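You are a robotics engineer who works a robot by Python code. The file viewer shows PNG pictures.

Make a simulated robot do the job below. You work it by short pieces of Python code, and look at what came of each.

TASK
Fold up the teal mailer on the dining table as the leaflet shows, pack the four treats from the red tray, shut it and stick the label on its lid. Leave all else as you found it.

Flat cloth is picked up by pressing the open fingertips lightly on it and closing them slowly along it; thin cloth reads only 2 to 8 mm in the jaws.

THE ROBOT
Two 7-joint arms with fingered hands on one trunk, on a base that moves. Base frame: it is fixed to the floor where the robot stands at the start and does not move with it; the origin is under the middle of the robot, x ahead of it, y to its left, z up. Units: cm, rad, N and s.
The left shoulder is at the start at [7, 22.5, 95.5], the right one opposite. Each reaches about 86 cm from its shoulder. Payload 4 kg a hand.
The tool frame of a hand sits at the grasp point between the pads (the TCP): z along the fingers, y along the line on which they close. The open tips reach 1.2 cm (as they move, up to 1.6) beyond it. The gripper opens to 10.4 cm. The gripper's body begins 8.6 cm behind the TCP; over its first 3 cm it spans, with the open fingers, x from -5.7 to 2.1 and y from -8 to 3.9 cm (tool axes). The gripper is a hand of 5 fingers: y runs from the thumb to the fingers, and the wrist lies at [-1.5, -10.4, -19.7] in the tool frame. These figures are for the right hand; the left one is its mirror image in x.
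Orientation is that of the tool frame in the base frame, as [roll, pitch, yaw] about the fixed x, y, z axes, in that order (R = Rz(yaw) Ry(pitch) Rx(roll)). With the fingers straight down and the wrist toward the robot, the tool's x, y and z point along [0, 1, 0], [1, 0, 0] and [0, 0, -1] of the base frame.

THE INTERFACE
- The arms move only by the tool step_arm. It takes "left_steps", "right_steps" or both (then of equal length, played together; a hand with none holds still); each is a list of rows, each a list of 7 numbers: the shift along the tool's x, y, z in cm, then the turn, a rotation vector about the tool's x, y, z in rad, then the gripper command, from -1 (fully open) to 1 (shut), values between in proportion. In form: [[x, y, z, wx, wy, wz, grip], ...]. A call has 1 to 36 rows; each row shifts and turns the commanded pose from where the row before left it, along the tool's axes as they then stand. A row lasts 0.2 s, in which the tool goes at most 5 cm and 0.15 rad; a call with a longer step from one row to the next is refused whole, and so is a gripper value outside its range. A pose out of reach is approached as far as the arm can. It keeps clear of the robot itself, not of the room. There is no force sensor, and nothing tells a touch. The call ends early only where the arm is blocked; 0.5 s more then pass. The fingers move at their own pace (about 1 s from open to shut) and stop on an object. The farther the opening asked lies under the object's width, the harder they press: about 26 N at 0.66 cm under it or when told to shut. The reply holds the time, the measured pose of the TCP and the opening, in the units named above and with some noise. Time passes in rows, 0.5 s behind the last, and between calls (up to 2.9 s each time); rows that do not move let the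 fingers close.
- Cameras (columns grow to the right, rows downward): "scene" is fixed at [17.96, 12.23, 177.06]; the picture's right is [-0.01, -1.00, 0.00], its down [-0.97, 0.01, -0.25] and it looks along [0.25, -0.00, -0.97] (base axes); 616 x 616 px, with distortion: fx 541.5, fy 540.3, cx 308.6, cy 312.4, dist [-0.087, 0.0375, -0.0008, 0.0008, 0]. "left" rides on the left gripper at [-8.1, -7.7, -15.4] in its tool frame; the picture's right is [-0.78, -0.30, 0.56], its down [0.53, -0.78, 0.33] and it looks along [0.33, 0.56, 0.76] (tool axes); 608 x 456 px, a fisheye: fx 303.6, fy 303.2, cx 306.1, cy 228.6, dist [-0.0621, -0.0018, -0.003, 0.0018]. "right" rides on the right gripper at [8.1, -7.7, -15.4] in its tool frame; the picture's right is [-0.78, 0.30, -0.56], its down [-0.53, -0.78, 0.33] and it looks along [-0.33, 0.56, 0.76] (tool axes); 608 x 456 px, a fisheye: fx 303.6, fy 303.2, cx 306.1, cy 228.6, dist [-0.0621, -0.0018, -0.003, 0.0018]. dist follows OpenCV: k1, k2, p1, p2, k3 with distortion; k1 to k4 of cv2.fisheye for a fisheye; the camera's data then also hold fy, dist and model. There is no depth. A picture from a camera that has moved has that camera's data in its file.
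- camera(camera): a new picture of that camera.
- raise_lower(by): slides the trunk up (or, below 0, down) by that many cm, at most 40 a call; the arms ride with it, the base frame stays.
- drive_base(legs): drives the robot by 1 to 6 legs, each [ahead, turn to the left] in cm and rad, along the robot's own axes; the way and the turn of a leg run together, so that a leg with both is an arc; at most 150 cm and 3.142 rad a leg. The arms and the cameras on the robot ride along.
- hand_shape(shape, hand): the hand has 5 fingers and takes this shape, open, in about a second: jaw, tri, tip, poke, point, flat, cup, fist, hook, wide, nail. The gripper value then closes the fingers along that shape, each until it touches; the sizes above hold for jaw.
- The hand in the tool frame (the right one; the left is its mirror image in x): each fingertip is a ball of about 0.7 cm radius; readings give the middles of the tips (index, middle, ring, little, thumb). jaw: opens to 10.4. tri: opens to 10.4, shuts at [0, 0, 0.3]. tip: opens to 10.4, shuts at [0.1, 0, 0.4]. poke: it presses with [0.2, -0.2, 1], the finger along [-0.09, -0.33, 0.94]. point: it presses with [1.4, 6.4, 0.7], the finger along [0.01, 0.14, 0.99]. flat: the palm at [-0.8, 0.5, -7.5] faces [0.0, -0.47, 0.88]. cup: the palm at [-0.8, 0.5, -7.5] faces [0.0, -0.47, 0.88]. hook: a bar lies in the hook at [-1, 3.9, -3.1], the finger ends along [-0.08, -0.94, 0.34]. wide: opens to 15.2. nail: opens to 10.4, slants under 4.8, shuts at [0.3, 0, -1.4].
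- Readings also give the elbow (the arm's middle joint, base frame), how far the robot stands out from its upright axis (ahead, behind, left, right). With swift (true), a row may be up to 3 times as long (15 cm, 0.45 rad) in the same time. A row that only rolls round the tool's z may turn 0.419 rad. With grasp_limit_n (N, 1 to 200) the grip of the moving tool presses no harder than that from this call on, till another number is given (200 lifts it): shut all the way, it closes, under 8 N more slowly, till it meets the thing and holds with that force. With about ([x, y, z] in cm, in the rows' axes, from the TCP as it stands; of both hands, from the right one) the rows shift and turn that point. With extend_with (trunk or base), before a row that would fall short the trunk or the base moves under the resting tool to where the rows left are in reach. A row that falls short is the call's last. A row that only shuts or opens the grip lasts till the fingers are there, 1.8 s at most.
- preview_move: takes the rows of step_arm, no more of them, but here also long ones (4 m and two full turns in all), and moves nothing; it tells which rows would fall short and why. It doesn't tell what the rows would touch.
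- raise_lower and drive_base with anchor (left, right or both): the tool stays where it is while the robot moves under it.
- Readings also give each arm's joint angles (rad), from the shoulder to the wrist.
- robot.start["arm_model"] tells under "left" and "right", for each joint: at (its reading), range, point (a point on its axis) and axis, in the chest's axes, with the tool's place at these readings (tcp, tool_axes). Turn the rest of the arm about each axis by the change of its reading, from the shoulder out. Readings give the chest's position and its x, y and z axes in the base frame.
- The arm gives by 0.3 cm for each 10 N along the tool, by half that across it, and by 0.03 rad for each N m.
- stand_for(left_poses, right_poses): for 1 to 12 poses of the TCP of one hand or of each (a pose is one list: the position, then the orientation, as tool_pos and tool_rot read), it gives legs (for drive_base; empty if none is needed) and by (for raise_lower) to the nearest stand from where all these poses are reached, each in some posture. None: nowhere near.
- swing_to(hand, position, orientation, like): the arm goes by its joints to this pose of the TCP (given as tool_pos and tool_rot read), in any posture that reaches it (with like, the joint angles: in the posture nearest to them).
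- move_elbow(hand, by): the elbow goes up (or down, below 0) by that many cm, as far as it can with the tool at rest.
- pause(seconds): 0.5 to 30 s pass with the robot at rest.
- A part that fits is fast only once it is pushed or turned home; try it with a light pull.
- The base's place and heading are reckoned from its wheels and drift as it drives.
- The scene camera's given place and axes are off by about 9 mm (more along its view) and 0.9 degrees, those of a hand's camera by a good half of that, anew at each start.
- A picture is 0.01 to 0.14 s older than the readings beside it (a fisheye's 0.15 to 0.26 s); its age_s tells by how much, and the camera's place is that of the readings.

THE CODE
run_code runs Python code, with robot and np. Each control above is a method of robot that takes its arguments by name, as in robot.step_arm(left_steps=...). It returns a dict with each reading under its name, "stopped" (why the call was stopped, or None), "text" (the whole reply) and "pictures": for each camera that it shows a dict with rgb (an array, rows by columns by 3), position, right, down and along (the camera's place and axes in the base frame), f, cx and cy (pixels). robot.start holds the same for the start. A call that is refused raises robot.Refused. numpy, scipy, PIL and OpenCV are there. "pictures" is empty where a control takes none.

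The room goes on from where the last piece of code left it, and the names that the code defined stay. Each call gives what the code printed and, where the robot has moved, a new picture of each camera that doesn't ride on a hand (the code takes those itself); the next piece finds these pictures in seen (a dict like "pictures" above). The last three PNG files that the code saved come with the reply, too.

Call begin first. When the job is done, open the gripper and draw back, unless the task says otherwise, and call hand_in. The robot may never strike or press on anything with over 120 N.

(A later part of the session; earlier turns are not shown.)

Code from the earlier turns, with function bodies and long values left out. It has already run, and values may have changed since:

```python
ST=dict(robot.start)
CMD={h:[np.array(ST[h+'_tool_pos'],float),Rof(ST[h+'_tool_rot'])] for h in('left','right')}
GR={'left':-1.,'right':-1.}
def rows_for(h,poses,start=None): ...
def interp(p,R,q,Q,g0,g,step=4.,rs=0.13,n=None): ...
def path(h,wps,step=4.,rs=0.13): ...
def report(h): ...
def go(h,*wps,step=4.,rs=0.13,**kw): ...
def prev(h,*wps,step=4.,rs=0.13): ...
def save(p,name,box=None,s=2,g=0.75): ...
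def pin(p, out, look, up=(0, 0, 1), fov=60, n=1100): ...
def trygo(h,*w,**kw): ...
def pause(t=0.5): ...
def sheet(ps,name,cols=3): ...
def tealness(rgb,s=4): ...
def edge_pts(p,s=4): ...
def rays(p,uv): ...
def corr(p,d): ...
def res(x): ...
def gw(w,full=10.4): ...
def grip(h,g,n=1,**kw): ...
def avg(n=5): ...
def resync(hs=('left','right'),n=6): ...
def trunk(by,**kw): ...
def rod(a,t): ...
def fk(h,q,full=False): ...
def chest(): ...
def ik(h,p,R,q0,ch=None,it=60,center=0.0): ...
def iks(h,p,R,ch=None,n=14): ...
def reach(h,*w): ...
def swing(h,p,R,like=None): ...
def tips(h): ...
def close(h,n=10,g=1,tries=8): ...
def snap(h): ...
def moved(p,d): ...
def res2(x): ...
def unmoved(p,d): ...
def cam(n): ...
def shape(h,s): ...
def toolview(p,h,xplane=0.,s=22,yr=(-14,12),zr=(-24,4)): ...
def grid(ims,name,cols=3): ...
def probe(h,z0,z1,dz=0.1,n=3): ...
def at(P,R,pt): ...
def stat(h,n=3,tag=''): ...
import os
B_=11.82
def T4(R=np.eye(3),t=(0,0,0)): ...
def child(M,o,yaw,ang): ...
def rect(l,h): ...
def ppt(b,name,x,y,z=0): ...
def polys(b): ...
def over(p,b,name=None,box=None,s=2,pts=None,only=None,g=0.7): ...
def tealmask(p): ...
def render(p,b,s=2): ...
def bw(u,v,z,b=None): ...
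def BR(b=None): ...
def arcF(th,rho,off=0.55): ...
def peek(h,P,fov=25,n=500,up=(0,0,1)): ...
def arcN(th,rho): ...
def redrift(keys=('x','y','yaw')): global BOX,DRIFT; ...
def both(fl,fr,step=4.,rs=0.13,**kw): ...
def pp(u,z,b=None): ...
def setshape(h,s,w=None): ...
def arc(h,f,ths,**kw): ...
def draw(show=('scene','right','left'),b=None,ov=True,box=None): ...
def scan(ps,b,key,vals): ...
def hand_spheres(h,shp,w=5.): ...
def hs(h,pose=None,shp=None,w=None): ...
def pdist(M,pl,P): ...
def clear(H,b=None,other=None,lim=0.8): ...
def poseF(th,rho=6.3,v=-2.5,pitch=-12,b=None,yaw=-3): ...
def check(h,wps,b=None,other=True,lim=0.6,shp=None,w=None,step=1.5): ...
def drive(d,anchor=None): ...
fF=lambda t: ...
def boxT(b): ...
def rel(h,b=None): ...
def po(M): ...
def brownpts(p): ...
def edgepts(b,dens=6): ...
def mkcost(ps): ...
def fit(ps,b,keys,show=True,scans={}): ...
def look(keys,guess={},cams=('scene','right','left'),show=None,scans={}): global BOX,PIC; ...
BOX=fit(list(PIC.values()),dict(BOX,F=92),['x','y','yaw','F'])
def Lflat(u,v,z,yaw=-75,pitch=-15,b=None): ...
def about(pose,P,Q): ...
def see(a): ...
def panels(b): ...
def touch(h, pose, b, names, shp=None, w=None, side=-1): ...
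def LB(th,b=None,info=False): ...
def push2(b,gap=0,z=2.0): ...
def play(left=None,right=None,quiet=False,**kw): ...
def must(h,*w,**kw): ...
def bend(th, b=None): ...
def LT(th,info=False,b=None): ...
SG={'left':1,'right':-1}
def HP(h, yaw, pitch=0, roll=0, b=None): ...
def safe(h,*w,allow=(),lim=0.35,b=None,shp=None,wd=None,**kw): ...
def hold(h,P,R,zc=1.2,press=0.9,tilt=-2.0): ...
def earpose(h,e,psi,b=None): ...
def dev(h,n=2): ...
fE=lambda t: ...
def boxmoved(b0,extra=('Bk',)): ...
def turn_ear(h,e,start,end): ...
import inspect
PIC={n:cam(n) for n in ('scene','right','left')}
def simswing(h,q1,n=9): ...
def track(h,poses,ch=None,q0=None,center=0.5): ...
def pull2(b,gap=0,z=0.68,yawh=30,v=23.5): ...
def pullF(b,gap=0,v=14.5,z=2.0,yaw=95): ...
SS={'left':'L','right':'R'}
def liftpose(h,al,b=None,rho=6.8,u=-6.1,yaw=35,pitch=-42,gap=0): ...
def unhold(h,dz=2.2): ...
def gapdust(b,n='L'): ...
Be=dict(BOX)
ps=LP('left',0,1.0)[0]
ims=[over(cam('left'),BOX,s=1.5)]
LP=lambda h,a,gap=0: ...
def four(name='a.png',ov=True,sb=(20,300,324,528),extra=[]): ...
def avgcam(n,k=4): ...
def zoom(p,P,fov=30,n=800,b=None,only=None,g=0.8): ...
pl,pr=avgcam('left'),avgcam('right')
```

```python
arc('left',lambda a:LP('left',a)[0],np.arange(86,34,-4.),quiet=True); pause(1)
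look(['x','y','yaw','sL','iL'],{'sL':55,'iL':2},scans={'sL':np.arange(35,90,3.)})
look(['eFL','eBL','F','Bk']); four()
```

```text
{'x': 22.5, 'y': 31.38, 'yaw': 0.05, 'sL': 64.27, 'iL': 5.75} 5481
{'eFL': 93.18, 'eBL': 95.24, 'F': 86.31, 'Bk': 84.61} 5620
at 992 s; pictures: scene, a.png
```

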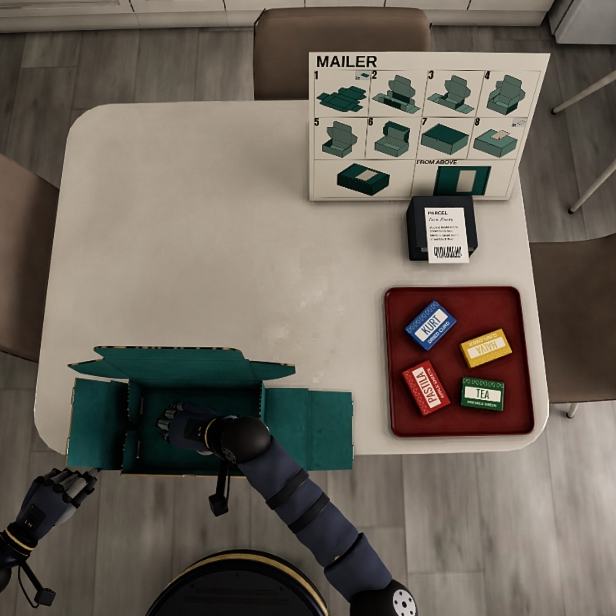

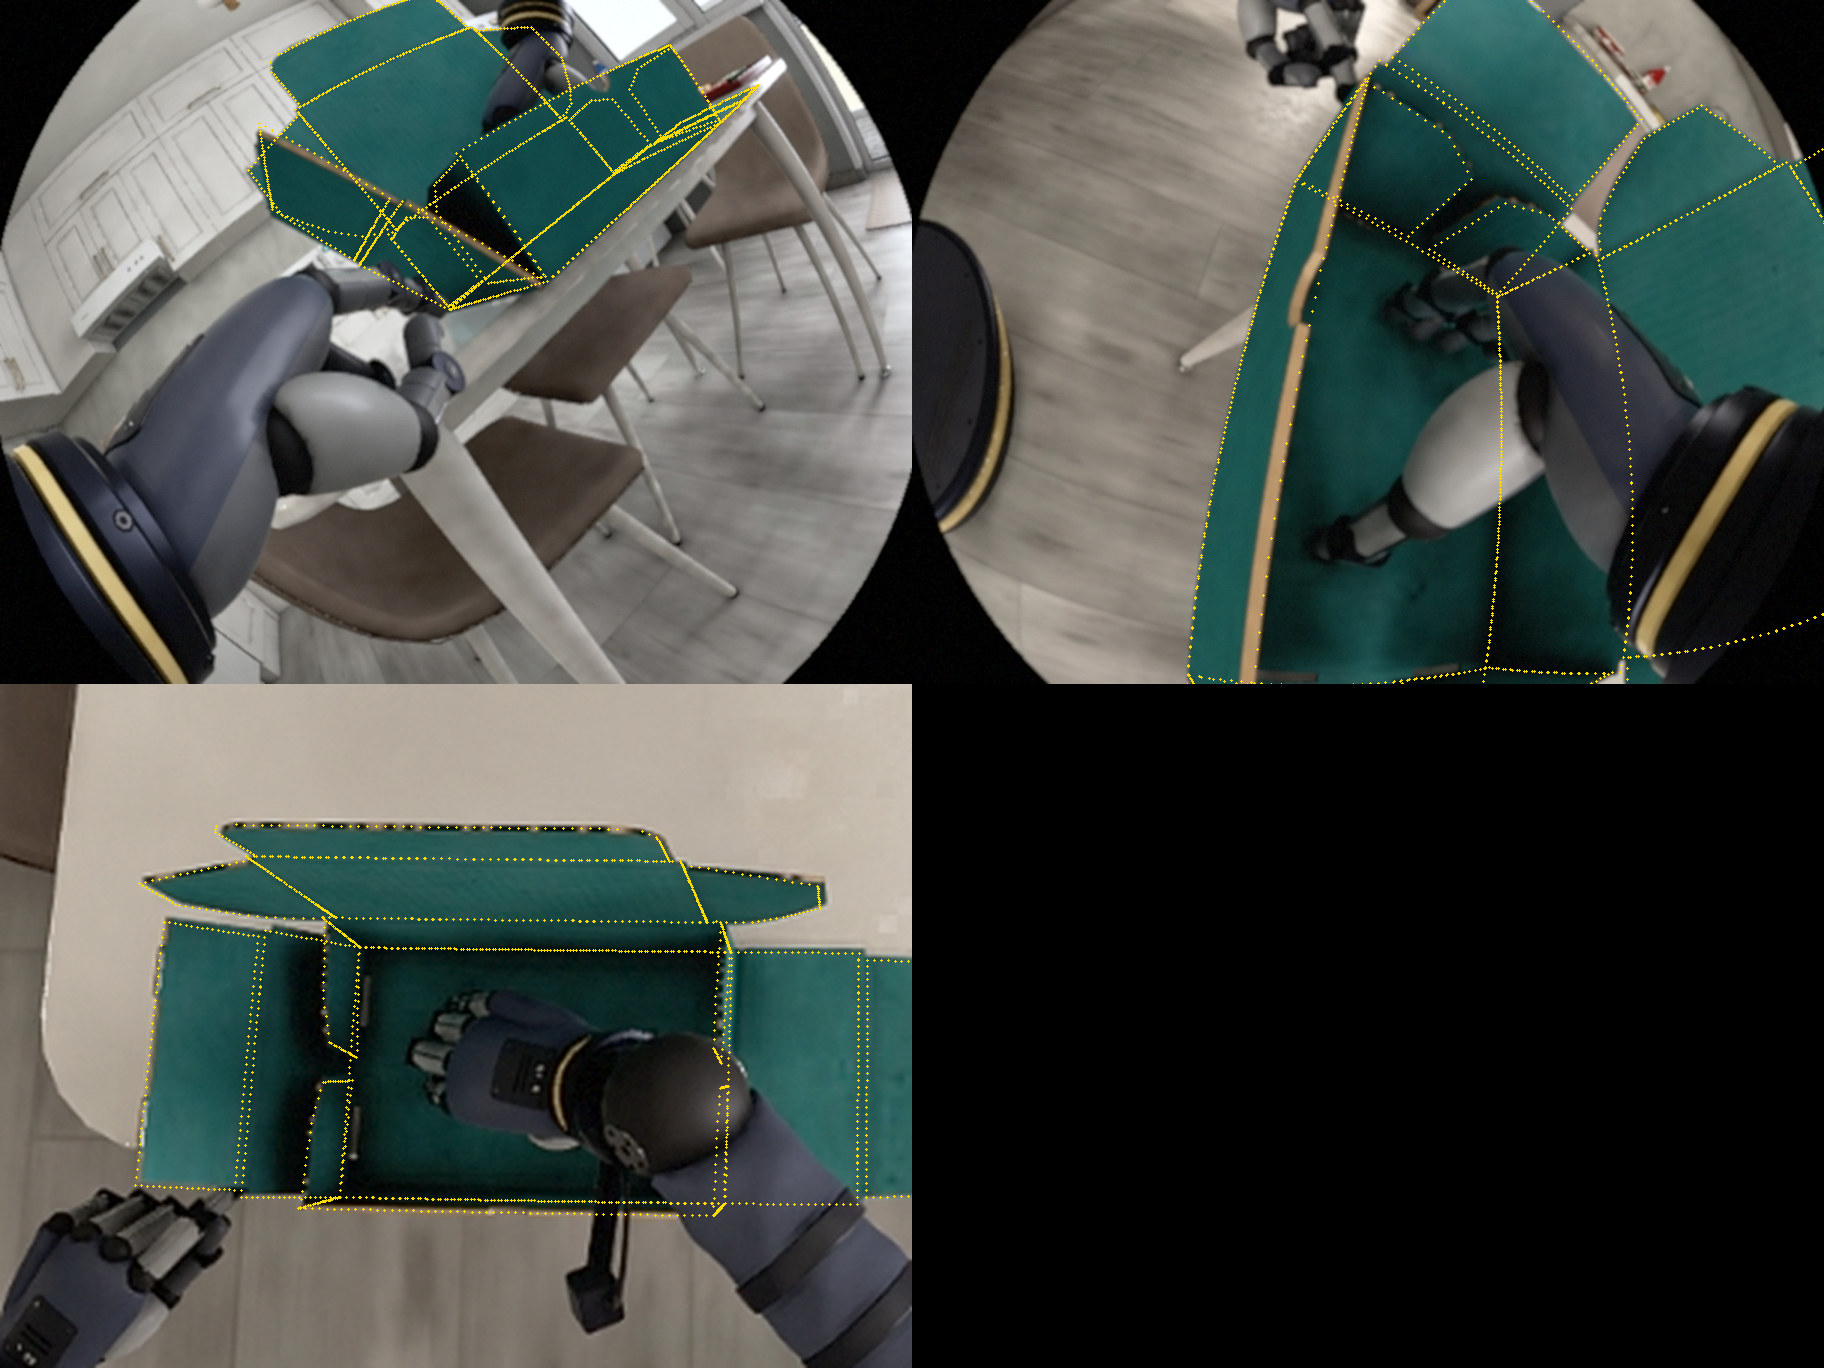

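```python
p,R=CMD['left']
safe('left',(p+[-6,3,0],None),(bw(-17,22,14),HP('left',50,-15)),quiet=True)
setshape('left','jaw')
unhold('right'); p,R=CMD['right']
safe('right',(p+[0,0,11],None),(bw(-10,-22,14),HP('right',55,-15)),quiet=True,allow=('base',))
setshape('right','point')
look(['x','y','yaw'])
safe('left',(bw(-10,6,18),HP('left',70)),(bw(-1.8,-0.5,14),HP('left',78)),(bw(-1.8,-0.5,3),HP('left',78)),quiet=True)
hold('left',bw(-1.8,-0.5,0),HP('left',78))
look(['x','y','yaw','eFR','eBR'],show=None); four(sb=(60,300,364,528))
Be=dict(BOX); print(gapdust(BOX,'R'))
ps=LP('right',0,1.0)[0]
w=[(bw(-16,-28,6),HP('right',45,-30)),(ps[0]+[-6,-2,0],ps[1]),ps]
print(check('right',w),reach('right',*w,*[LP('right',a)[0] for a in (0,30,60,90)]))
```

```text
left jaw 9.26 [[-0.58, 5.89, 0.28], [1.13, 5.04, 0.37], [2.9, 5.54, 0.11], [4.35, 4.89, -1.52], [-0.09, -5.56, 0.35]] None
left 10.1 [[-0.58, 5.89, 0.28], [1.08, 5.88, 0.39], [2.69, 6.01, 0.0], [4.33, 5.71, -1.89], [0.04, -5.97, 0.19]]
right point 0.03 [[1.36, 6.4, 0.09], [-0.85, -0.78, -5.23], [-2.51, -1.0, -5.98], [-3.78, -0.97, -6.12], [1.84, 3.34, -2.72]] None
right 0.03 [[1.51, 5.85, 0.37], [-0.88, -0.74, -5.82], [-2.49, -1.04, -6.28], [-3.74, -1.02, -6.69], [1.8, 3.11, -2.72]]
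{'x': 22.57, 'y': 31.21, 'yaw': 0.1} 3930
hold left d [ 0.1  -0.09  0.76] e [-0.0, 0.004, 0.001]
{'x': 22.5, 'y': 31.18, 'yaw': 0.3, 'eFR': 91.66, 'eBR': 93.53} 5040
0.9566091066396979
{} (True, 'every row is in reach')
at 1015 s; pictures: scene, a.png
```

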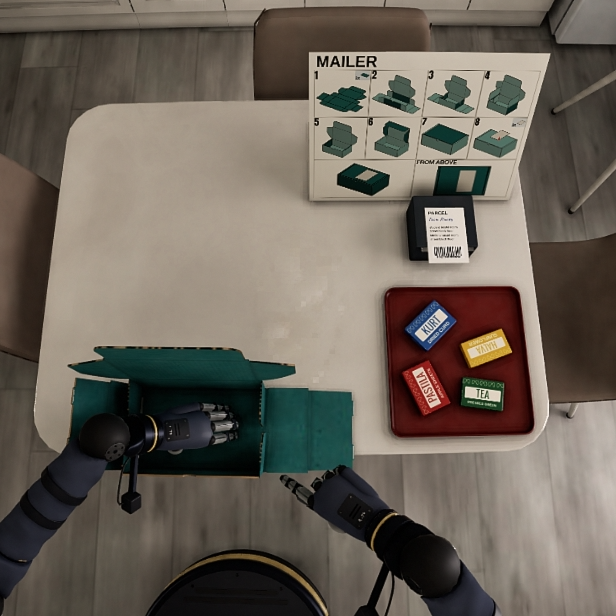

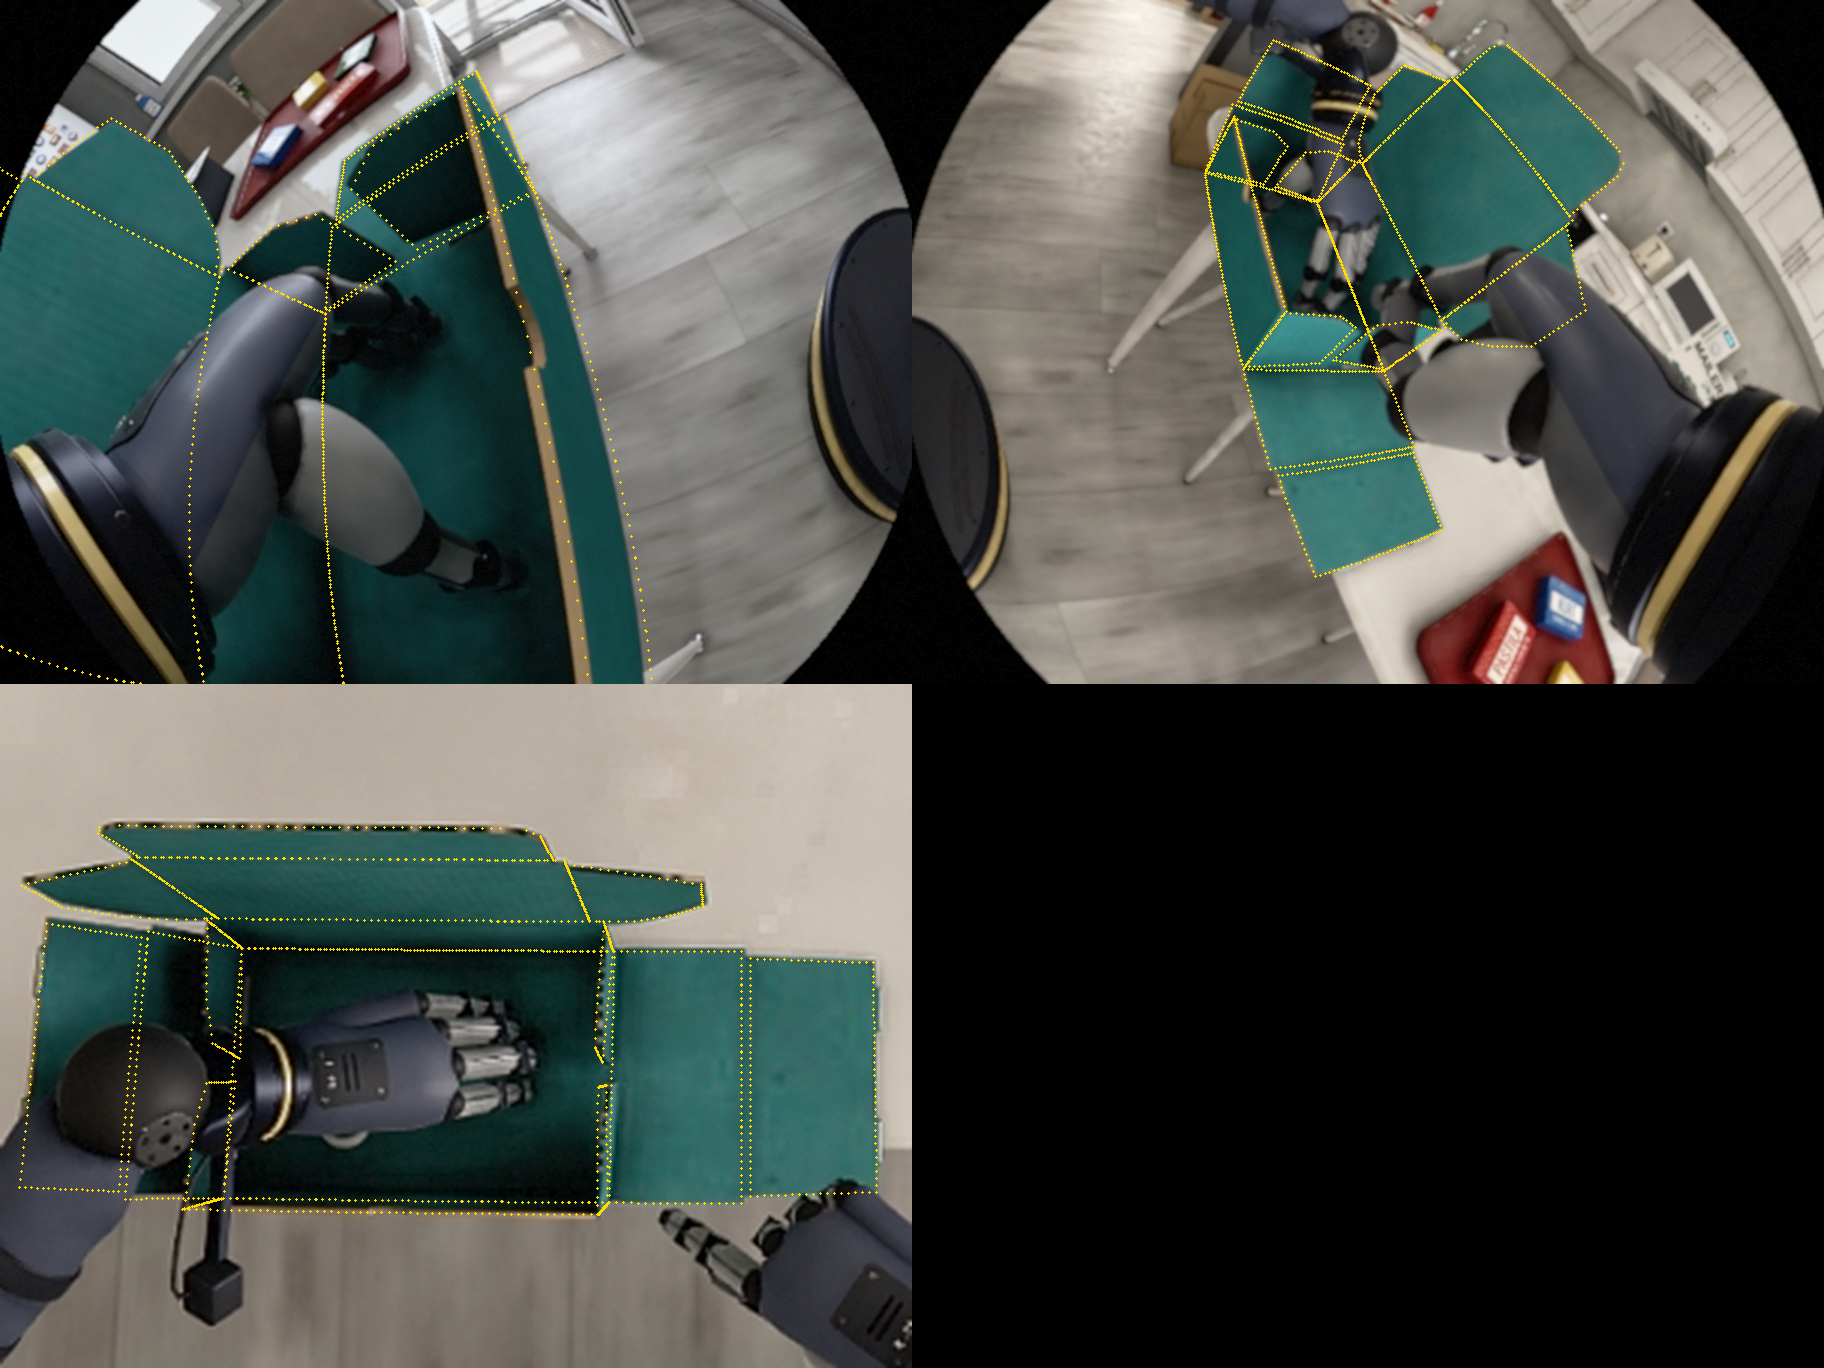

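```python
safe('right',*w[:2],quiet=True); pause(0.5); print(ST['right_fingertips'])
go('right',(ps[0]+[-1,0,0],None),ps,step=1)
arc('right',lambda a:LP('right',a)[0],np.arange(0,41,4.),quiet=True); print(dev('right'),dev('left'))
look(['x','y','yaw','sR'],{'sR':40},scans={'sR':np.arange(0,60,4.)})
assert abs(BOX['sR']-40)<8
arc('right',lambda a:LP('right',a)[0],np.arange(43,74,3.),quiet=True); print(dev('right'))
look(['x','y','yaw','sR'],{'sR':73},scans={'sR':np.arange(40,90,4.)})
assert abs(BOX['sR']-73)<8
arc('right',lambda a:LP('right',a)[0],np.arange(76,88.1,2.),quiet=True); print(dev('right'))
look(['x','y','yaw','sR','iR'],{'sR':89},scans={'sR':np.arange(70,95,3.)}); ex=[over(PIC['right'],BOX,s=1.5)]
arc('right',lambda a:LP('right',a)[0],np.arange(86,44,-4.),quiet=True); pause(1)
look(['x','y','yaw','sR','iR'],{'sR':65,'iR':2},scans={'sR':np.arange(35,90,3.)})
look(['eFR','eBR','F','Bk']); four(sb=(60,300,364,528),extra=ex)
```

```text
[[1.51, 5.85, 0.37], [-0.88, -0.74, -5.82], [-2.49, -1.04, -6.28], [-3.74, -1.02, -6.69], [1.8, 3.11, -2.72]]
right pos [13.36 10.2  67.56] err [ 0.1  -0.07  0.09] rerr [0.0, -0.002, 0.001] w 0.03 q [-0.17  0.4  -0.14  1.53  2.03 -0.5  -1.77] elb [-32.25  -5.77  85.06]
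(0.3710260622936799, [0.11, -0.34, 0.12], [0.003, -0.001, -0.002]) (0.875949048027999, [0.31, -0.11, 0.81], [0.002, -0.004, 0.004])
{'x': 22.56, 'y': 31.17, 'yaw': 0.82, 'sR': 41.98} 5061
(0.22139805069007343, [-0.03, -0.15, 0.16], [0.001, -0.002, -0.003])
{'x': 22.57, 'y': 31.15, 'yaw': 0.81, 'sR': 76.38} 4650
(0.17467438826891005, [-0.08, -0.16, -0.01], [0.002, -0.003, -0.002])
{'x': 22.57, 'y': 30.98, 'yaw': 0.83, 'sR': 89.01, 'iR': 3.12} 4665
{'x': 22.57, 'y': 31.08, 'yaw': 0.78, 'sR': 63.1, 'iR': 2.69} 5005
{'eFR': 91.2, 'eBR': 95.44, 'F': 86.74, 'Bk': 84.83} 5033
at 1049 s; pictures: scene, a.png
```

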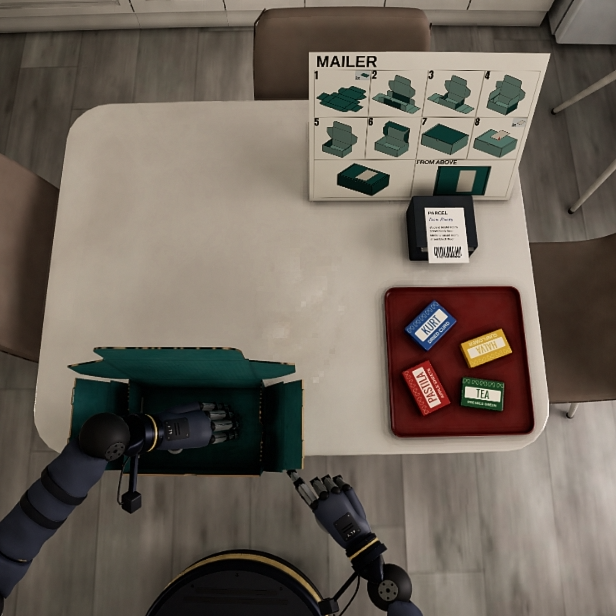

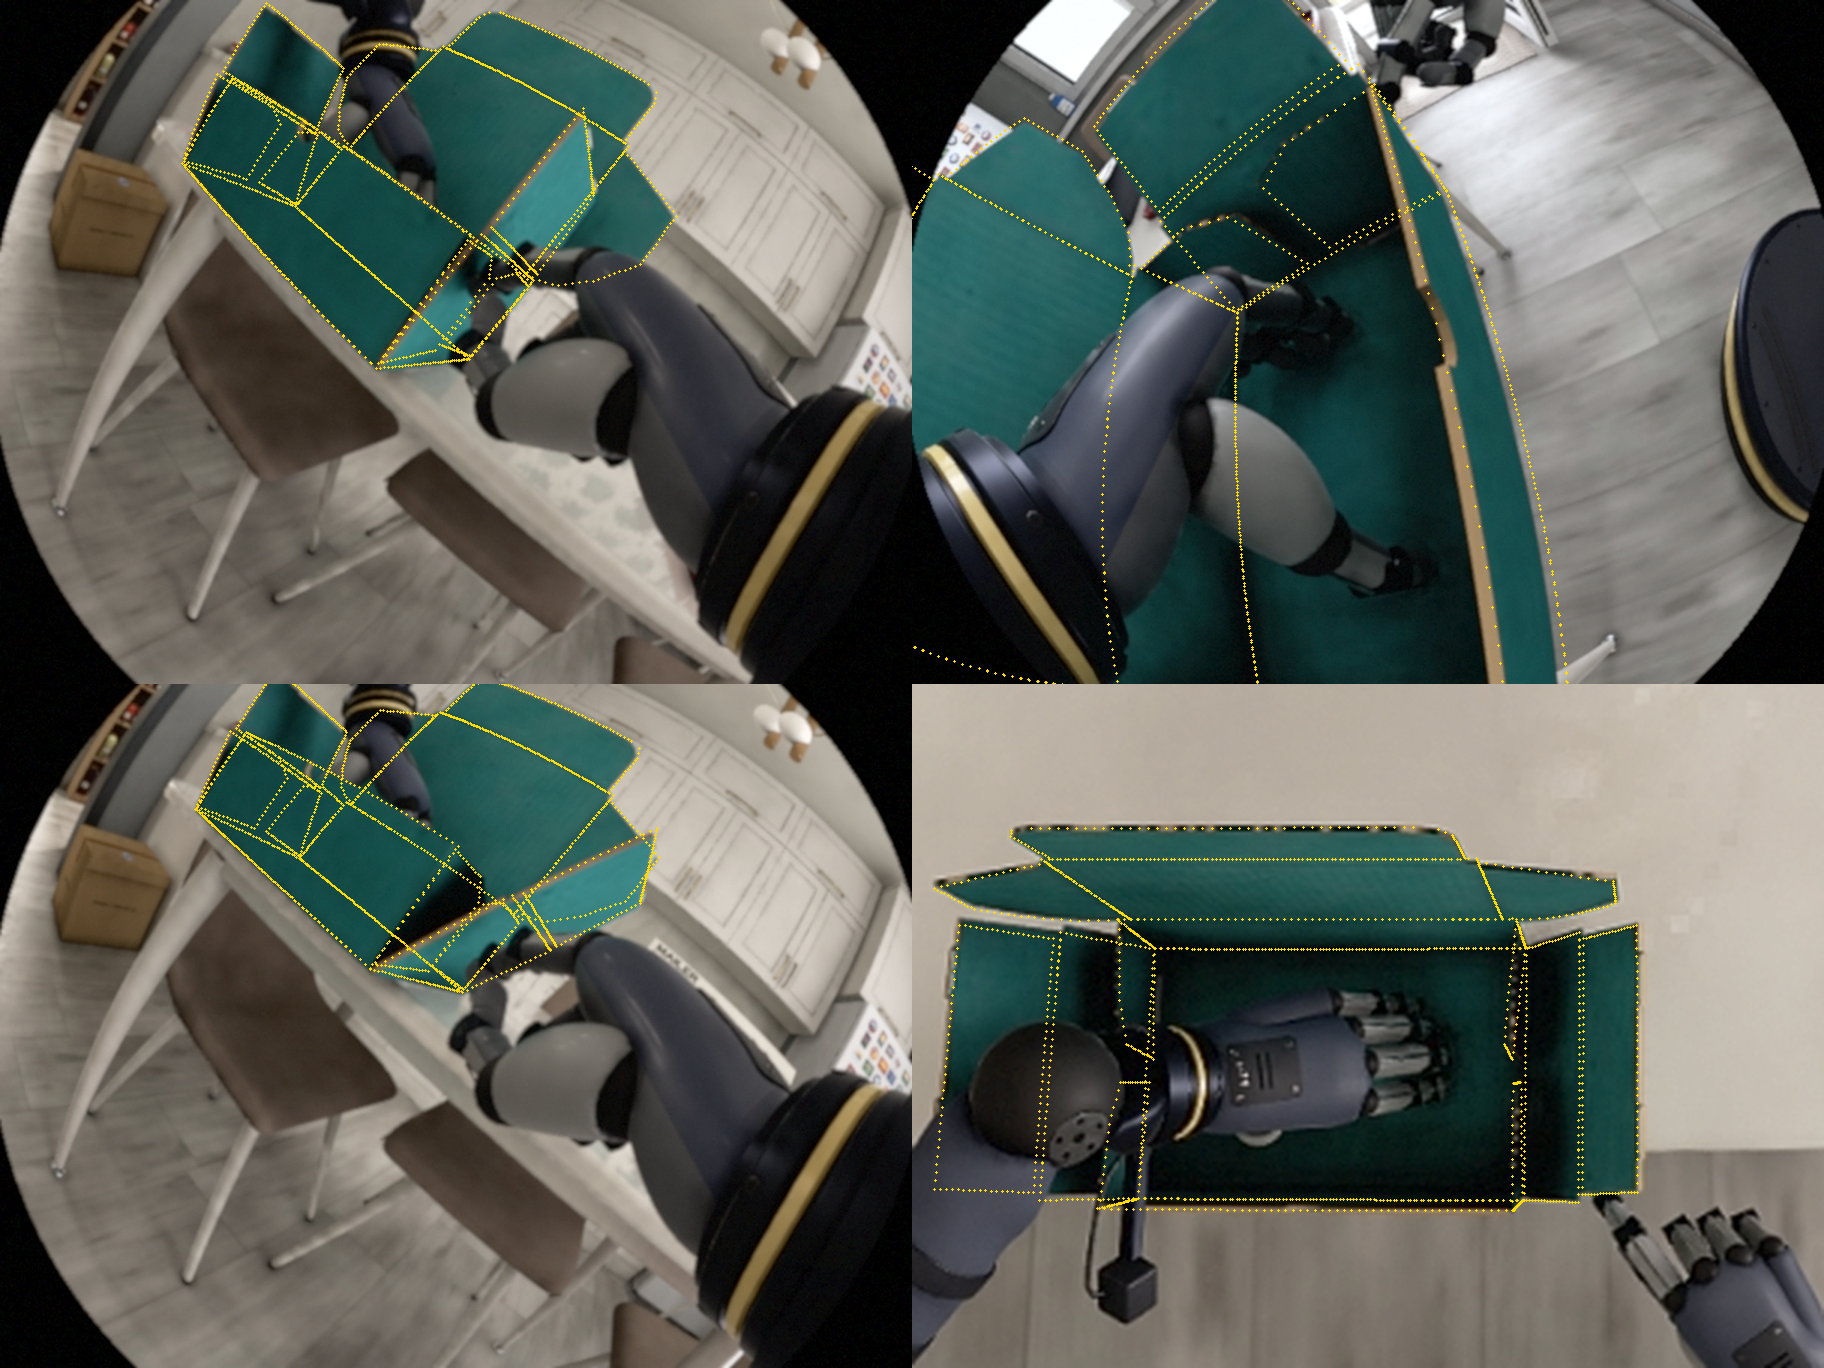

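```python
def rollpose(h,t,b=None,d=5.3,ut=-0.9,ds=0.):
    # t<25: wall rises ; t>=25: total spine angle
    b=dict(b or Be); n=SS[h]; s=SG[h]
    al=np.interp(t,[-35,-15,5,25],[55,66,80,90]); th=t if t>=25 else np.interp(t,[-35,-15,5,25],[2,4,15,25])
    b['s'+n]=al; b['i'+n]=th
    a1=np.radians(al); a2=np.radians(al+th/2); a3=np.radians(al+th); D=lambda a: np.array([-np.cos(a),np.sin(a)])
    Pf=np.array([0,0.1])+8.0*D(a1)+0.55*D(a2)+d*D(a3)+0.8*np.array([-np.sin(a3),-np.cos(a3)])
    def th_pt(x): return np.array([-0.85,np.interp(x,[95,180],[3.6,8.1-d+0.1])])
    if t>=95: Pt=th_pt(t)
    else:
        a2=np.radians(90+47.5); a3=np.radians(185); P95=np.array([0,8.1])+0.55*D(a2)+d*D(a3)+0.8*np.array([-np.sin(a3),-np.cos(a3)]); v=P95-th_pt(95); L=np.linalg.norm(v); r95=np.degrees(np.arctan2(v[1],v[0]))
        r=np.radians(np.interp(t,[-35,25,60,80,95],[52,45,40,36,r95])); Pt=Pf-L*np.array([np.cos(r),np.sin(r)])
    v=Pf-Pt; L=np.linalg.norm(v); r=np.degrees(np.arctan2(v[1],v[0])); M=(Pf+Pt)/2
    R=HP(h,90,0,-r,b); P=bw(ut,s*(B_-M[0]-ds),M[1],b)
    return (at(P,R,[0,0,0.33]),R,gw(L-1.44)),b,L-1.44,r
Be=dict(BOX)
Hl=hs('left',(bw(-1.8,3.2,1.2),HP('left',78)),'jaw',7.0); print(clear(Hl))
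TS_=(-35,-15,5,25,45,60,80,95,110,130,150,165,180)
for t in TS_:
    ps,b,w,r=rollpose('right',t); H=hs('right',ps,'jaw',w)
    P=panels(b); M,pl=P['iR']
    print(t,ps[0],'w %.1f roll %.0f'%(w,r),'minz %.1f'%(H[0][H[2]=='wrist'][:,2].min()-4.4),clear(H,b,Hl,0.4),{k:v for k,v in clear(Hl,b,None,1.5).items() if k.startswith('iR')})
c0,C0=chest()
for dx in (0,8,16):
  for dz in (0,-6,-12):
    ch=(c0+[dx,0,dz],C0)
    r=track('left',[(bw(-1.8,3.2,z),HP('left',78)) for z in (14,0.5)],ch)
    s='dx %d dz %d hold e%.2f m%.2f |'%(dx,dz,max(x[1] for x in r),min(x[2] for x in r))
    r=track('right',[rollpose('right',t)[0] for t in (-35,25,95,140,180)],ch)
    print(s+' roll e%.2f m%.2f q4 %s q6 %s q7 %s'%(max(x[1] for x in r),min(x[2] for x in r),np.round([x[0][3] for x in r],1),np.round([x[0][5] for x in r],1),np.round([x[0][6] for x in r],1)))
```

```text
{'base:mid': -0.0, 'base:index': -0.0, 'base:thumb': 0.0, 'base:ring': 0.4, 'table:index': 0.1}
-35 [21.72  8.2  83.06] w 7.0 roll 52 minz 88.6 {'iR:little': 0.4, 'iR:palm': -0.5, 'iR:mid': -0.7, 'iR:ring': -0.7, 'iR:index': -0.7} {}
-15 [21.7  10.5  84.68] w 7.0 roll 50 minz 90.7 {'iR:little': 0.2, 'iR:palm': -0.6, 'iR:mid': -0.7, 'iR:ring': -0.4, 'iR:index': -0.7} {}
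5 [21.65 14.65 86.06] w 7.0 roll 47 minz 92.5 {'iR:little': -0.3, 'iR:palm': -0.6, 'iR:mid': -0.7, 'iR:ring': -0.1, 'iR:index': -0.9} {}
25 [21.62 17.91 86.09] w 7.0 roll 45 minz 92.9 {'iR:little': -0.6, 'iR:palm': 0.3, 'iR:mid': -0.7, 'iR:ring': -0.3, 'iR:index': -0.9} {}
45 [21.61 19.52 85.39] w 7.0 roll 42 minz 92.6 {'iR:mid': -0.8, 'iR:index': -0.9, 'iR:little': 0.1, 'iR:ring': -0.8} {}
60 [21.6  20.49 84.52] w 7.0 roll 40 minz 92.0 {'iR:mid': -0.7, 'iR:index': -0.7, 'iR:ring': -0.7} {}
80 [21.61 21.28 83.07] w 7.0 roll 36 minz 91.1 {'iR:mid': -0.7, 'iR:index': -0.8, 'iR:ring': -0.6} {}
95 [21.59 21.7  81.51] w 7.0 roll 38 minz 89.3 {'iR:mid': -0.7, 'iR:index': -0.6, 'iR:ring': -0.5, 'HAND index-index': 1.6} {}
110 [21.63 21.67 80.75] w 6.2 roll 31 minz 89.4 {'iR:mid': -0.7, 'iR:index': -0.7, 'iR:ring': 0.0, 'HAND index-index': 1.8} {'iR:index': 1.2}
130 [21.69 21.36 79.78] w 4.9 roll 21 minz 89.3 {'sR:thumb': 0.3, 'iR:mid': -0.4, 'iR:index': -0.6, 'iR:ring': 0.3, 'HAND index-index': 2.4} {}
150 [21.75 20.76 78.97] w 3.4 roll 11 minz 88.9 {'eFR:thumb': 0.3, 'sR:thumb': 0.1, 'iR:mid': -0.1, 'iR:index': -0.2, 'iR:ring': 0.3} {}
165 [21.8  20.17 78.52] w 2.1 roll 4 minz 88.5 {'eFR:thumb': 0.3, 'sR:thumb': 0.1, 'iR:mid': 0.0, 'iR:index': -0.0, 'iR:ring': 0.2} {}
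180 [21.84 19.5  78.23] w 0.8 roll -3 minz 88.0 {'eFR:index': 0.4, 'eFR:thumb': 0.3, 'eBR:mid': 0.2, 'eBR:little': 0.1, 'eBR:ring': -0.0, 'sR:thumb': 0.1, 'iR:mid': 0.1, 'iR:index': 0.1, 'iR:little': 0.1, 'iR:ring': 0.1} {}
dx 0 dz 0 hold e0.00 m0.81 | roll e0.00 m0.61 q4 [1.8 1.9 1.8 1.5 1.1] q6 [-0.5 -0.8 -0.8 -1.  -1.3] q7 [-1.4 -1.  -1.  -1.  -1.1]
dx 0 dz -6 hold e0.00 m0.76 | roll e0.00 m0.54 q4 [1.9 2.  1.9 1.6 1.2] q6 [-0.6 -0.9 -0.9 -1.1 -1.3] q7 [-1.3 -0.9 -0.8 -0.9 -1. ]
dx 0 dz -12 hold e0.00 m0.71 | roll e0.00 m0.51 q4 [2.  2.  1.9 1.6 1.3] q6 [-0.7 -0.9 -0.9 -1.1 -1.4] q7 [-1.2 -0.8 -0.8 -0.8 -0.9]
dx 8 dz 0 hold e0.00 m0.66 | roll e0.00 m0.33 q4 [2.1 2.2 2.1 1.8 1.5] q6 [-0.4 -0.9 -0.9 -1.  -1.2] q7 [-1.2 -0.9 -0.8 -0.8 -0.9]
dx 8 dz -6 hold e0.00 m0.64 | roll e0.00 m0.25 q4 [2.2 2.3 2.2 1.9 1.6] q6 [-0.5 -1.  -1.  -1.1 -1.2] q7 [-1.1 -0.8 -0.7 -0.7 -0.8]
dx 8 dz -12 hold e0.00 m0.66 | roll e0.00 m0.22 q4 [2.3 2.3 2.2 1.9 1.7] q6 [-0.6 -1.  -1.  -1.1 -1.3] q7 [-1.  -0.7 -0.6 -0.6 -0.7]
dx 16 dz 0 hold e0.00 m0.36 | roll e0.00 m0.08 q4 [2.3 2.4 2.3 2.1 1.9] q6 [-0.3 -0.9 -0.9 -1.  -1.1] q7 [-1.  -0.8 -0.7 -0.7 -0.7]
dx 16 dz -6 hold e0.00 m0.34 | roll e0.62 m0.00 q4 [2.4 2.5 2.4 2.2 2. ] q6 [-0.4 -1.  -1.  -1.1 -1.2] q7 [-0.8 -0.6 -0.5 -0.5 -0.6]
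dx 16 dz -12 hold e0.00 m0.35 | roll e4.05 m0.00 q4 [2.5 2.5 2.5 2.2 2. ] q6 [-0.6 -1.1 -1.1 -1.1 -1.2] q7 [-0.9 -0.5 -0.4 -0.4 -0.5]
at 1049 s; pictures: none, as the robot has not moved
```

```python
src=inspect.getsource(rollpose).replace("HP(h,90,0,-r,b)","HP(h,90,-r,0,b)"); exec(src); ROLLSRC=src
for t in TS_:
    ps,b,w,r=rollpose('right',t); H=hs('right',ps,'jaw',w)
    print(t,ps[0],'w %.1f roll %.0f'%(w,r),'minz %.1f'%(H[0][H[2]=='wrist'][:,2].min()-4.4),clear(H,b,Hl,0.4),{k:v for k,v in clear(Hl,b,None,1.5).items() if k.startswith('iR')})
for dx in (0,8,16):
  for dz in (0,-6,-12):
    ch=(c0+[dx,0,dz],C0)
    r=track('left',[(bw(-1.8,3.2,z),HP('left',78)) for z in (14,0.5)],ch)
    s='dx %d dz %d hold e%.2f m%.2f |'%(dx,dz,max(x[1] for x in r),min(x[2] for x in r))
    r=track('right',[rollpose('right',t)[0] for t in (-35,25,95,140,180)],ch)
    print(s+' roll e%.2f m%.2f q4 %s q6 %s q7 %s'%(max(x[1] for x in r),min(x[2] for x in r),np.round([x[0][3] for x in r],1),np.round([x[0][5] for x in r],1),np.round([x[0][6] for x in r],1)),r[0][3])
```

```text
-35 [21.98  7.95 83.06] w 7.0 roll 52 minz 82.1 {'iR:mid': -0.1, 'iR:index': -0.1, 'iR:ring': 0.1} {}
-15 [21.95 10.25 84.68] w 7.0 roll 50 minz 84.4 {'iR:mid': 0.0, 'iR:index': 0.0, 'iR:ring': 0.2} {}
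5 [21.9  14.41 86.06] w 7.0 roll 47 minz 86.4 {'iR:mid': -0.0, 'iR:index': -0.0, 'iR:ring': 0.3} {}
25 [21.85 17.68 86.09] w 7.0 roll 45 minz 87.0 {'iR:mid': -0.0, 'iR:index': -0.0, 'iR:ring': 0.4} {}
45 [21.83 19.3  85.39] w 7.0 roll 42 minz 87.0 {'iR:mid': -0.0, 'iR:index': -0.0, 'iR:ring': 0.4} {}
60 [21.82 20.28 84.52] w 7.0 roll 40 minz 86.7 {'iR:mid': -0.0, 'iR:index': -0.0, 'iR:ring': 0.4} {}
80 [21.81 21.09 83.07] w 7.0 roll 36 minz 86.2 {'iR:mid': -0.0, 'iR:index': -0.0, 'iR:ring': 0.3} {}
95 [21.8  21.5  81.51] w 7.0 roll 38 minz 84.1 {'eFR:thumb': 0.3, 'sR:thumb': 0.1, 'iR:mid': -0.0, 'iR:index': -0.0, 'iR:ring': 0.3} {}
110 [21.8  21.51 80.75] w 6.2 roll 31 minz 85.2 {'eFR:thumb': 0.3, 'sR:thumb': 0.1, 'iR:mid': 0.0, 'iR:index': 0.0, 'iR:ring': 0.3} {'iR:index': 1.2}
130 [21.8  21.24 79.78] w 4.9 roll 21 minz 86.4 {'eFR:thumb': 0.3, 'sR:thumb': 0.1, 'iR:mid': 0.0, 'iR:index': 0.0, 'iR:ring': 0.2} {}
150 [21.81 20.7  78.97] w 3.4 roll 11 minz 87.3 {'eFR:thumb': 0.3, 'sR:thumb': 0.1, 'iR:mid': 0.0, 'iR:index': 0.0, 'iR:ring': 0.2} {}
165 [21.82 20.15 78.52] w 2.1 roll 4 minz 87.9 {'eFR:thumb': 0.3, 'sR:thumb': 0.1, 'iR:mid': 0.0, 'iR:index': 0.0, 'iR:little': 0.3, 'iR:ring': 0.1} {}
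180 [21.83 19.51 78.23] w 0.8 roll -3 minz 88.4 {'eFR:index': 0.4, 'eFR:thumb': 0.3, 'eBR:mid': 0.2, 'eBR:little': 0.2, 'eBR:ring': -0.0, 'sR:thumb': 0.1, 'iR:mid': 0.0, 'iR:index': 0.0, 'iR:little': 0.1, 'iR:ring': 0.1} {}
dx 0 dz 0 hold e0.00 m0.81 | roll e0.00 m0.16 q4 [0.4 1.  1.  1.1 1.2] q6 [-1.8 -1.5 -1.4 -1.3 -1.2] q7 [-1.9 -1.5 -1.5 -1.3 -1.1] [-4.2  -5.24 97.2 ]
dx 0 dz -6 hold e0.00 m0.76 | roll e0.00 m0.25 q4 [0.7 1.1 1.1 1.2 1.3] q6 [-1.8 -1.5 -1.4 -1.3 -1.3] q7 [-1.6 -1.4 -1.4 -1.2 -1. ] [-6.46 -7.63 90.04]
dx 0 dz -12 hold e0.00 m0.71 | roll e0.00 m0.29 q4 [0.9 1.2 1.2 1.3 1.3] q6 [-1.7 -1.5 -1.4 -1.3 -1.3] q7 [-1.4 -1.2 -1.2 -1.  -0.9] [-6.77 -8.91 84.69]
dx 8 dz 0 hold e0.00 m0.66 | roll e0.00 m0.32 q4 [1.1 1.4 1.4 1.5 1.6] q6 [-1.7 -1.4 -1.3 -1.2 -1.2] q7 [-1.6 -1.4 -1.4 -1.1 -0.9] [-6.77 -9.82 90.67]
dx 8 dz -6 hold e0.00 m0.64 | roll e0.00 m0.36 q4 [1.2 1.5 1.5 1.6 1.7] q6 [-1.6 -1.4 -1.3 -1.2 -1.2] q7 [-1.5 -1.2 -1.2 -1.  -0.8] [ -7.09 -11.    85.32]
dx 8 dz -12 hold e0.00 m0.66 | roll e0.00 m0.38 q4 [1.4 1.6 1.6 1.7 1.7] q6 [-1.6 -1.4 -1.3 -1.2 -1.3] q7 [-1.3 -1.1 -1.1 -0.9 -0.7] [ -6.47 -11.79  80.3 ]
dx 16 dz 0 hold e0.00 m0.36 | roll e0.00 m0.39 q4 [1.4 1.7 1.7 1.9 1.9] q6 [-1.6 -1.4 -1.3 -1.1 -1.1] q7 [-1.6 -1.3 -1.3 -1.  -0.7] [ -7.15 -11.91  88.83]
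dx 16 dz -6 hold e0.00 m0.34 | roll e0.00 m0.42 q4 [1.6 1.9 1.9 2.  2. ] q6 [-1.6 -1.4 -1.2 -1.1 -1.2] q7 [-1.4 -1.2 -1.2 -0.8 -0.6] [ -7.06 -12.8   83.5 ]
dx 16 dz -12 hold e0.00 m0.35 | roll e0.00 m0.44 q4 [1.7 1.9 2.  2.  2. ] q6 [-1.6 -1.3 -1.2 -1.2 -1.2] q7 [-1.2 -1.  -1.  -0.7 -0.5] [ -6.01 -13.39  78.22]
at 1049 s; pictures: none, as the robot has not moved
```

```python
p,R=CMD['right']
safe('right',(p+[-4,-3,0],None),([6,-2,92],HP('right',60,-35)),quiet=True)
setshape('right','jaw',7.0)
unhold('left'); grip('left',gw(7.0),n=2,quiet=True,grasp_limit_n=200); pause(0.5)
drive(10,anchor='left')
look(['x','y','yaw'])
hold('left',bw(-1.8,3.3,0),HP('left',78))
look(['x','y','yaw','sR','iR']); Be=dict(BOX)
ps=rollpose('right',-30)[0]
w=[(ps[0]+[0,-4,4],ps[1]),(ps[0]+[0,-1,0],ps[1])]
print(check('right',w),reach('right',*w,*[rollpose('right',t)[0][:2] for t in TS_]))
safe('right',*w); pause(0.5)
look(['x','y','yaw','sR','iR']); four(sb=(100,300,404,528)); print(ST['right_fingertips'],ST['left_fingertips'])
```

```text
right jaw 9.49 [[0.61, 5.9, 0.34], [-1.11, 5.51, 0.35], [-2.82, 5.39, 0.04], [-4.26, 4.47, -1.46], [0.17, -5.46, 0.32]] None
right 7.06 [[0.6, 4.21, 0.42], [-1.09, 4.2, 0.36], [-2.8, 4.25, -0.04], [-4.33, 4.37, -1.32], [0.0, -4.26, 0.28]]
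drive None [-25.85, 29.38, -0.006]
left bias [-0.18  0.16  0.1 ]
right bias [10.02 -0.15  0.29]
{'x': 22.6, 'y': 31.1, 'yaw': 0.71} 4640
hold left d [ 0.01 -0.13  0.96] e [0.017, 0.005, -0.001]
hold left d [ 0.03 -0.07  0.98] e [0.008, 0.005, -0.006]
{'x': 22.53, 'y': 31.2, 'yaw': 0.65, 'sR': 63.25, 'iR': 1.32} 4801
{} (True, 'every row is in reach')
right pos [21.89  7.72 83.46] err [ 0.    0.11 -0.05] rerr [0.003, -0.001, 0.007] w 7.07 q [ 0.41  0.68 -0.38  1.18  2.31 -1.56 -1.69] elb [ -6.85 -13.45  92.51]
{'x': 22.53, 'y': 31.22, 'yaw': 0.77, 'sR': 62.77, 'iR': 2.37} 4922
[[0.6, 4.21, 0.42], [-1.09, 4.2, 0.36], [-2.8, 4.25, -0.04], [-4.33, 4.37, -1.32], [0.0, -4.26, 0.28]] [[-0.53, 4.09, 0.45], [1.09, 4.14, 0.3], [2.68, 4.3, 0.01], [4.34, 4.39, -1.26], [-0.01, -4.32, 0.35]]
at 1075 s; pictures: scene, a.png
```

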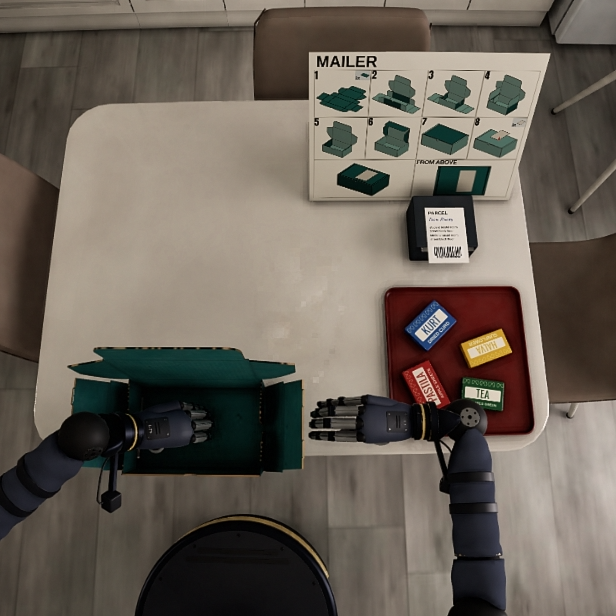

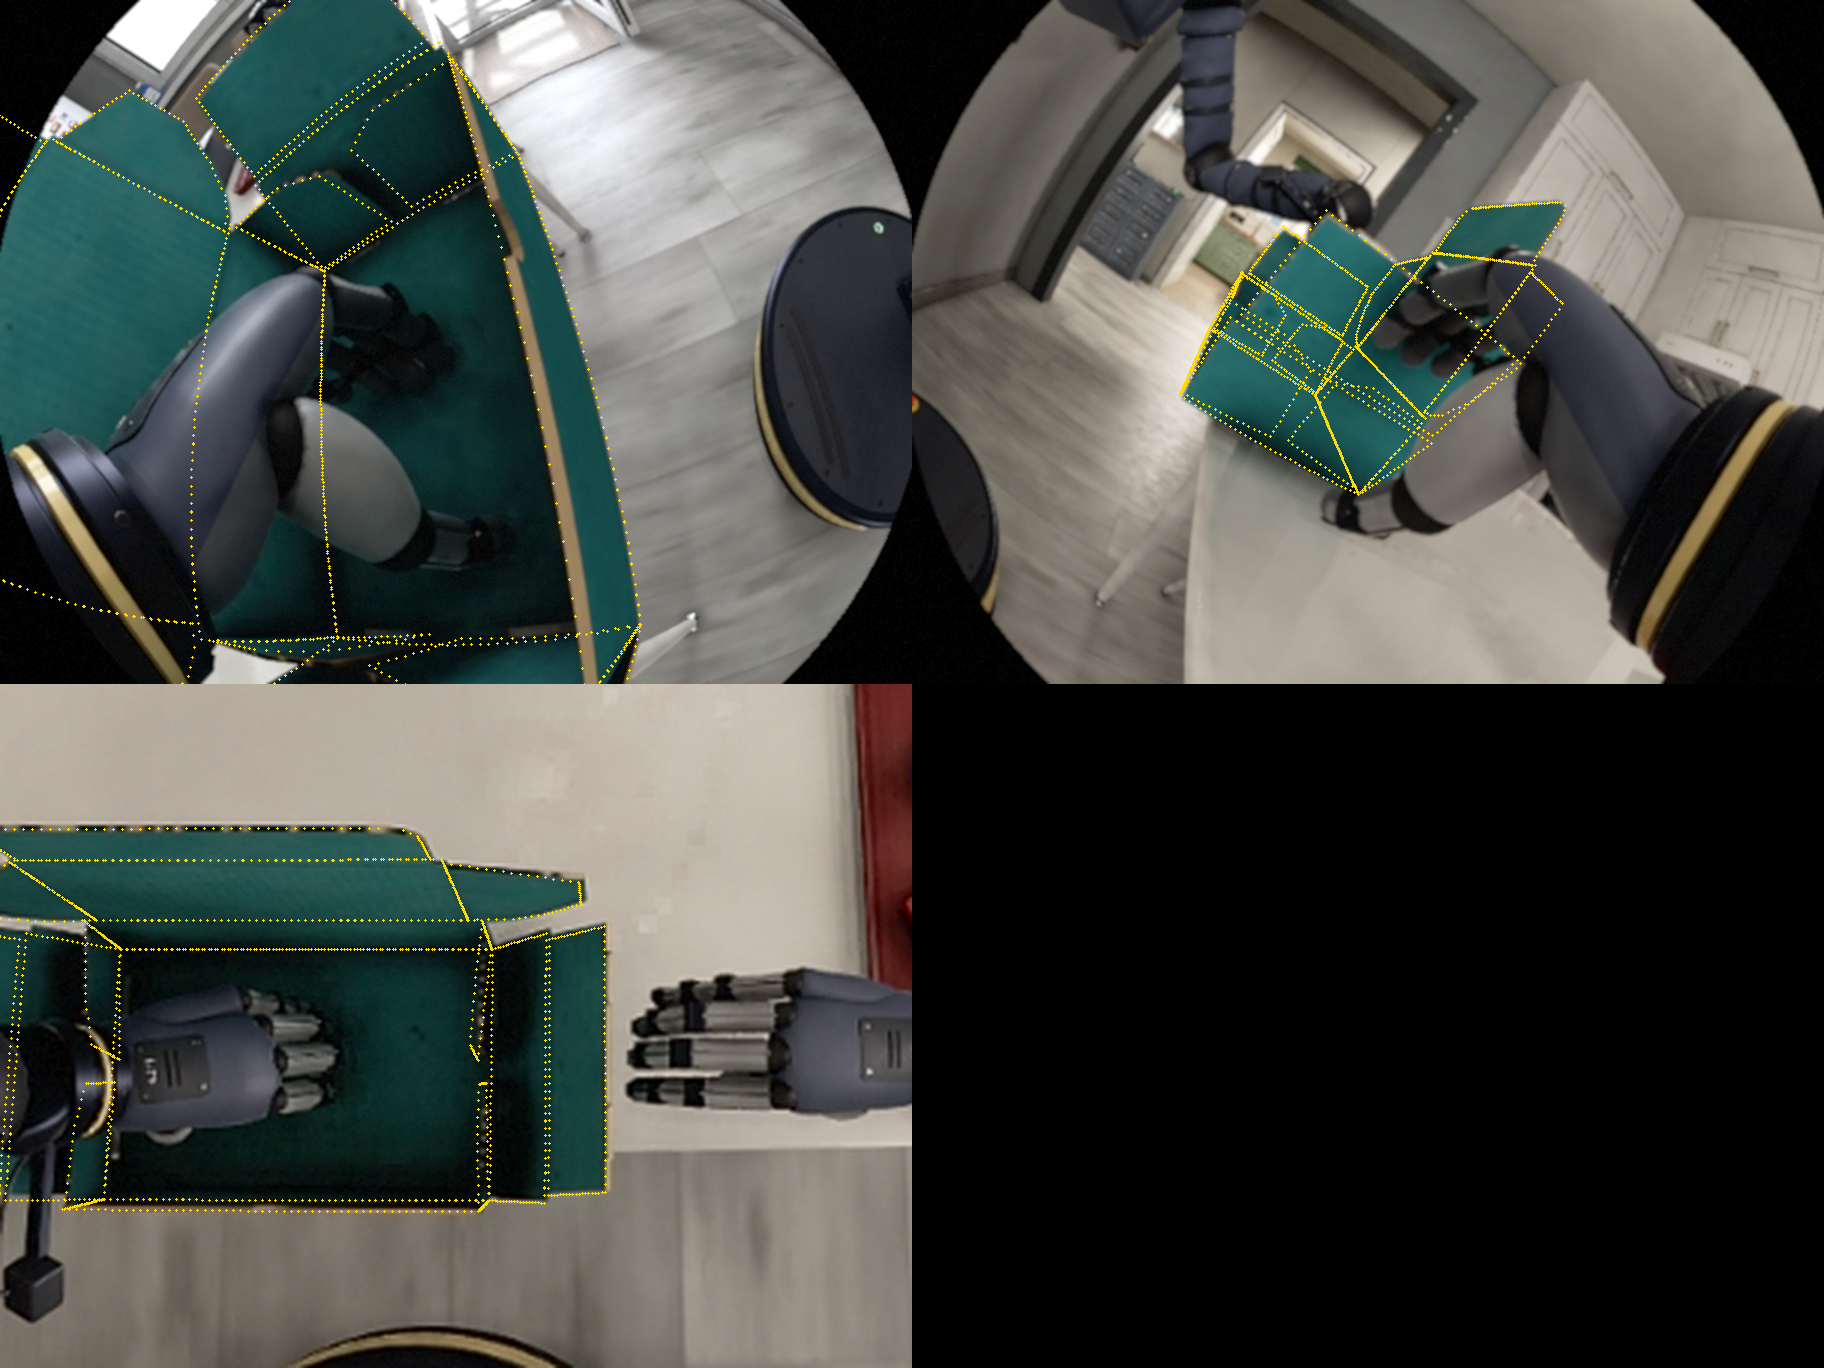

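```python
def roll(h,ts,**kw):
    rows=[]
    for t in ts:
        ps=rollpose(h,t,**kw)[0]; rows.append((ps[0],ps[1],GR[h] if t<=95 and not rows else (rows[-1][2] if t<=95 else ps[2])))
    play(**{h:rows},quiet=True); print('t',ts[-1],dev(h),'w',ST[h+'_gripper_width'],np.array(ST[h+'_fingertips'])[[0,1,2,4],1:].tolist())
roll('right',np.arange(-30,26,2.5))
look(['x','y','yaw','sR','iR'],{'sR':88,'iR':27},scans={'iR':np.arange(0,50,4.)})
roll('right',np.arange(28,61,4.))
look(['x','y','yaw','sR','iR'],{'sR':90,'iR':60},scans={'iR':np.arange(30,80,4.)}); four(sb=(100,300,404,528))
```

```text
t 25.0 (0.20425788760201896, [0.02, -0.2, -0.02], [0.007, -0.002, 0.001]) w 6.99 [[4.22, 0.46], [4.2, 0.36], [4.25, -0.04], [-4.26, 0.28]]
{'x': 22.52, 'y': 31.14, 'yaw': 0.74, 'sR': 84.67, 'iR': 36.22} 5093
t 60.0 (0.1409354175627603, [-0.09, -0.1, -0.04], [0.005, -0.004, -0.002]) w 7.04 [[4.14, 0.37], [4.25, 0.4], [4.25, -0.04], [-4.26, 0.28]]
{'x': 22.53, 'y': 31.17, 'yaw': 0.79, 'sR': 90.02, 'iR': 61.78} 5335
at 1084 s; pictures: scene, a.png
```

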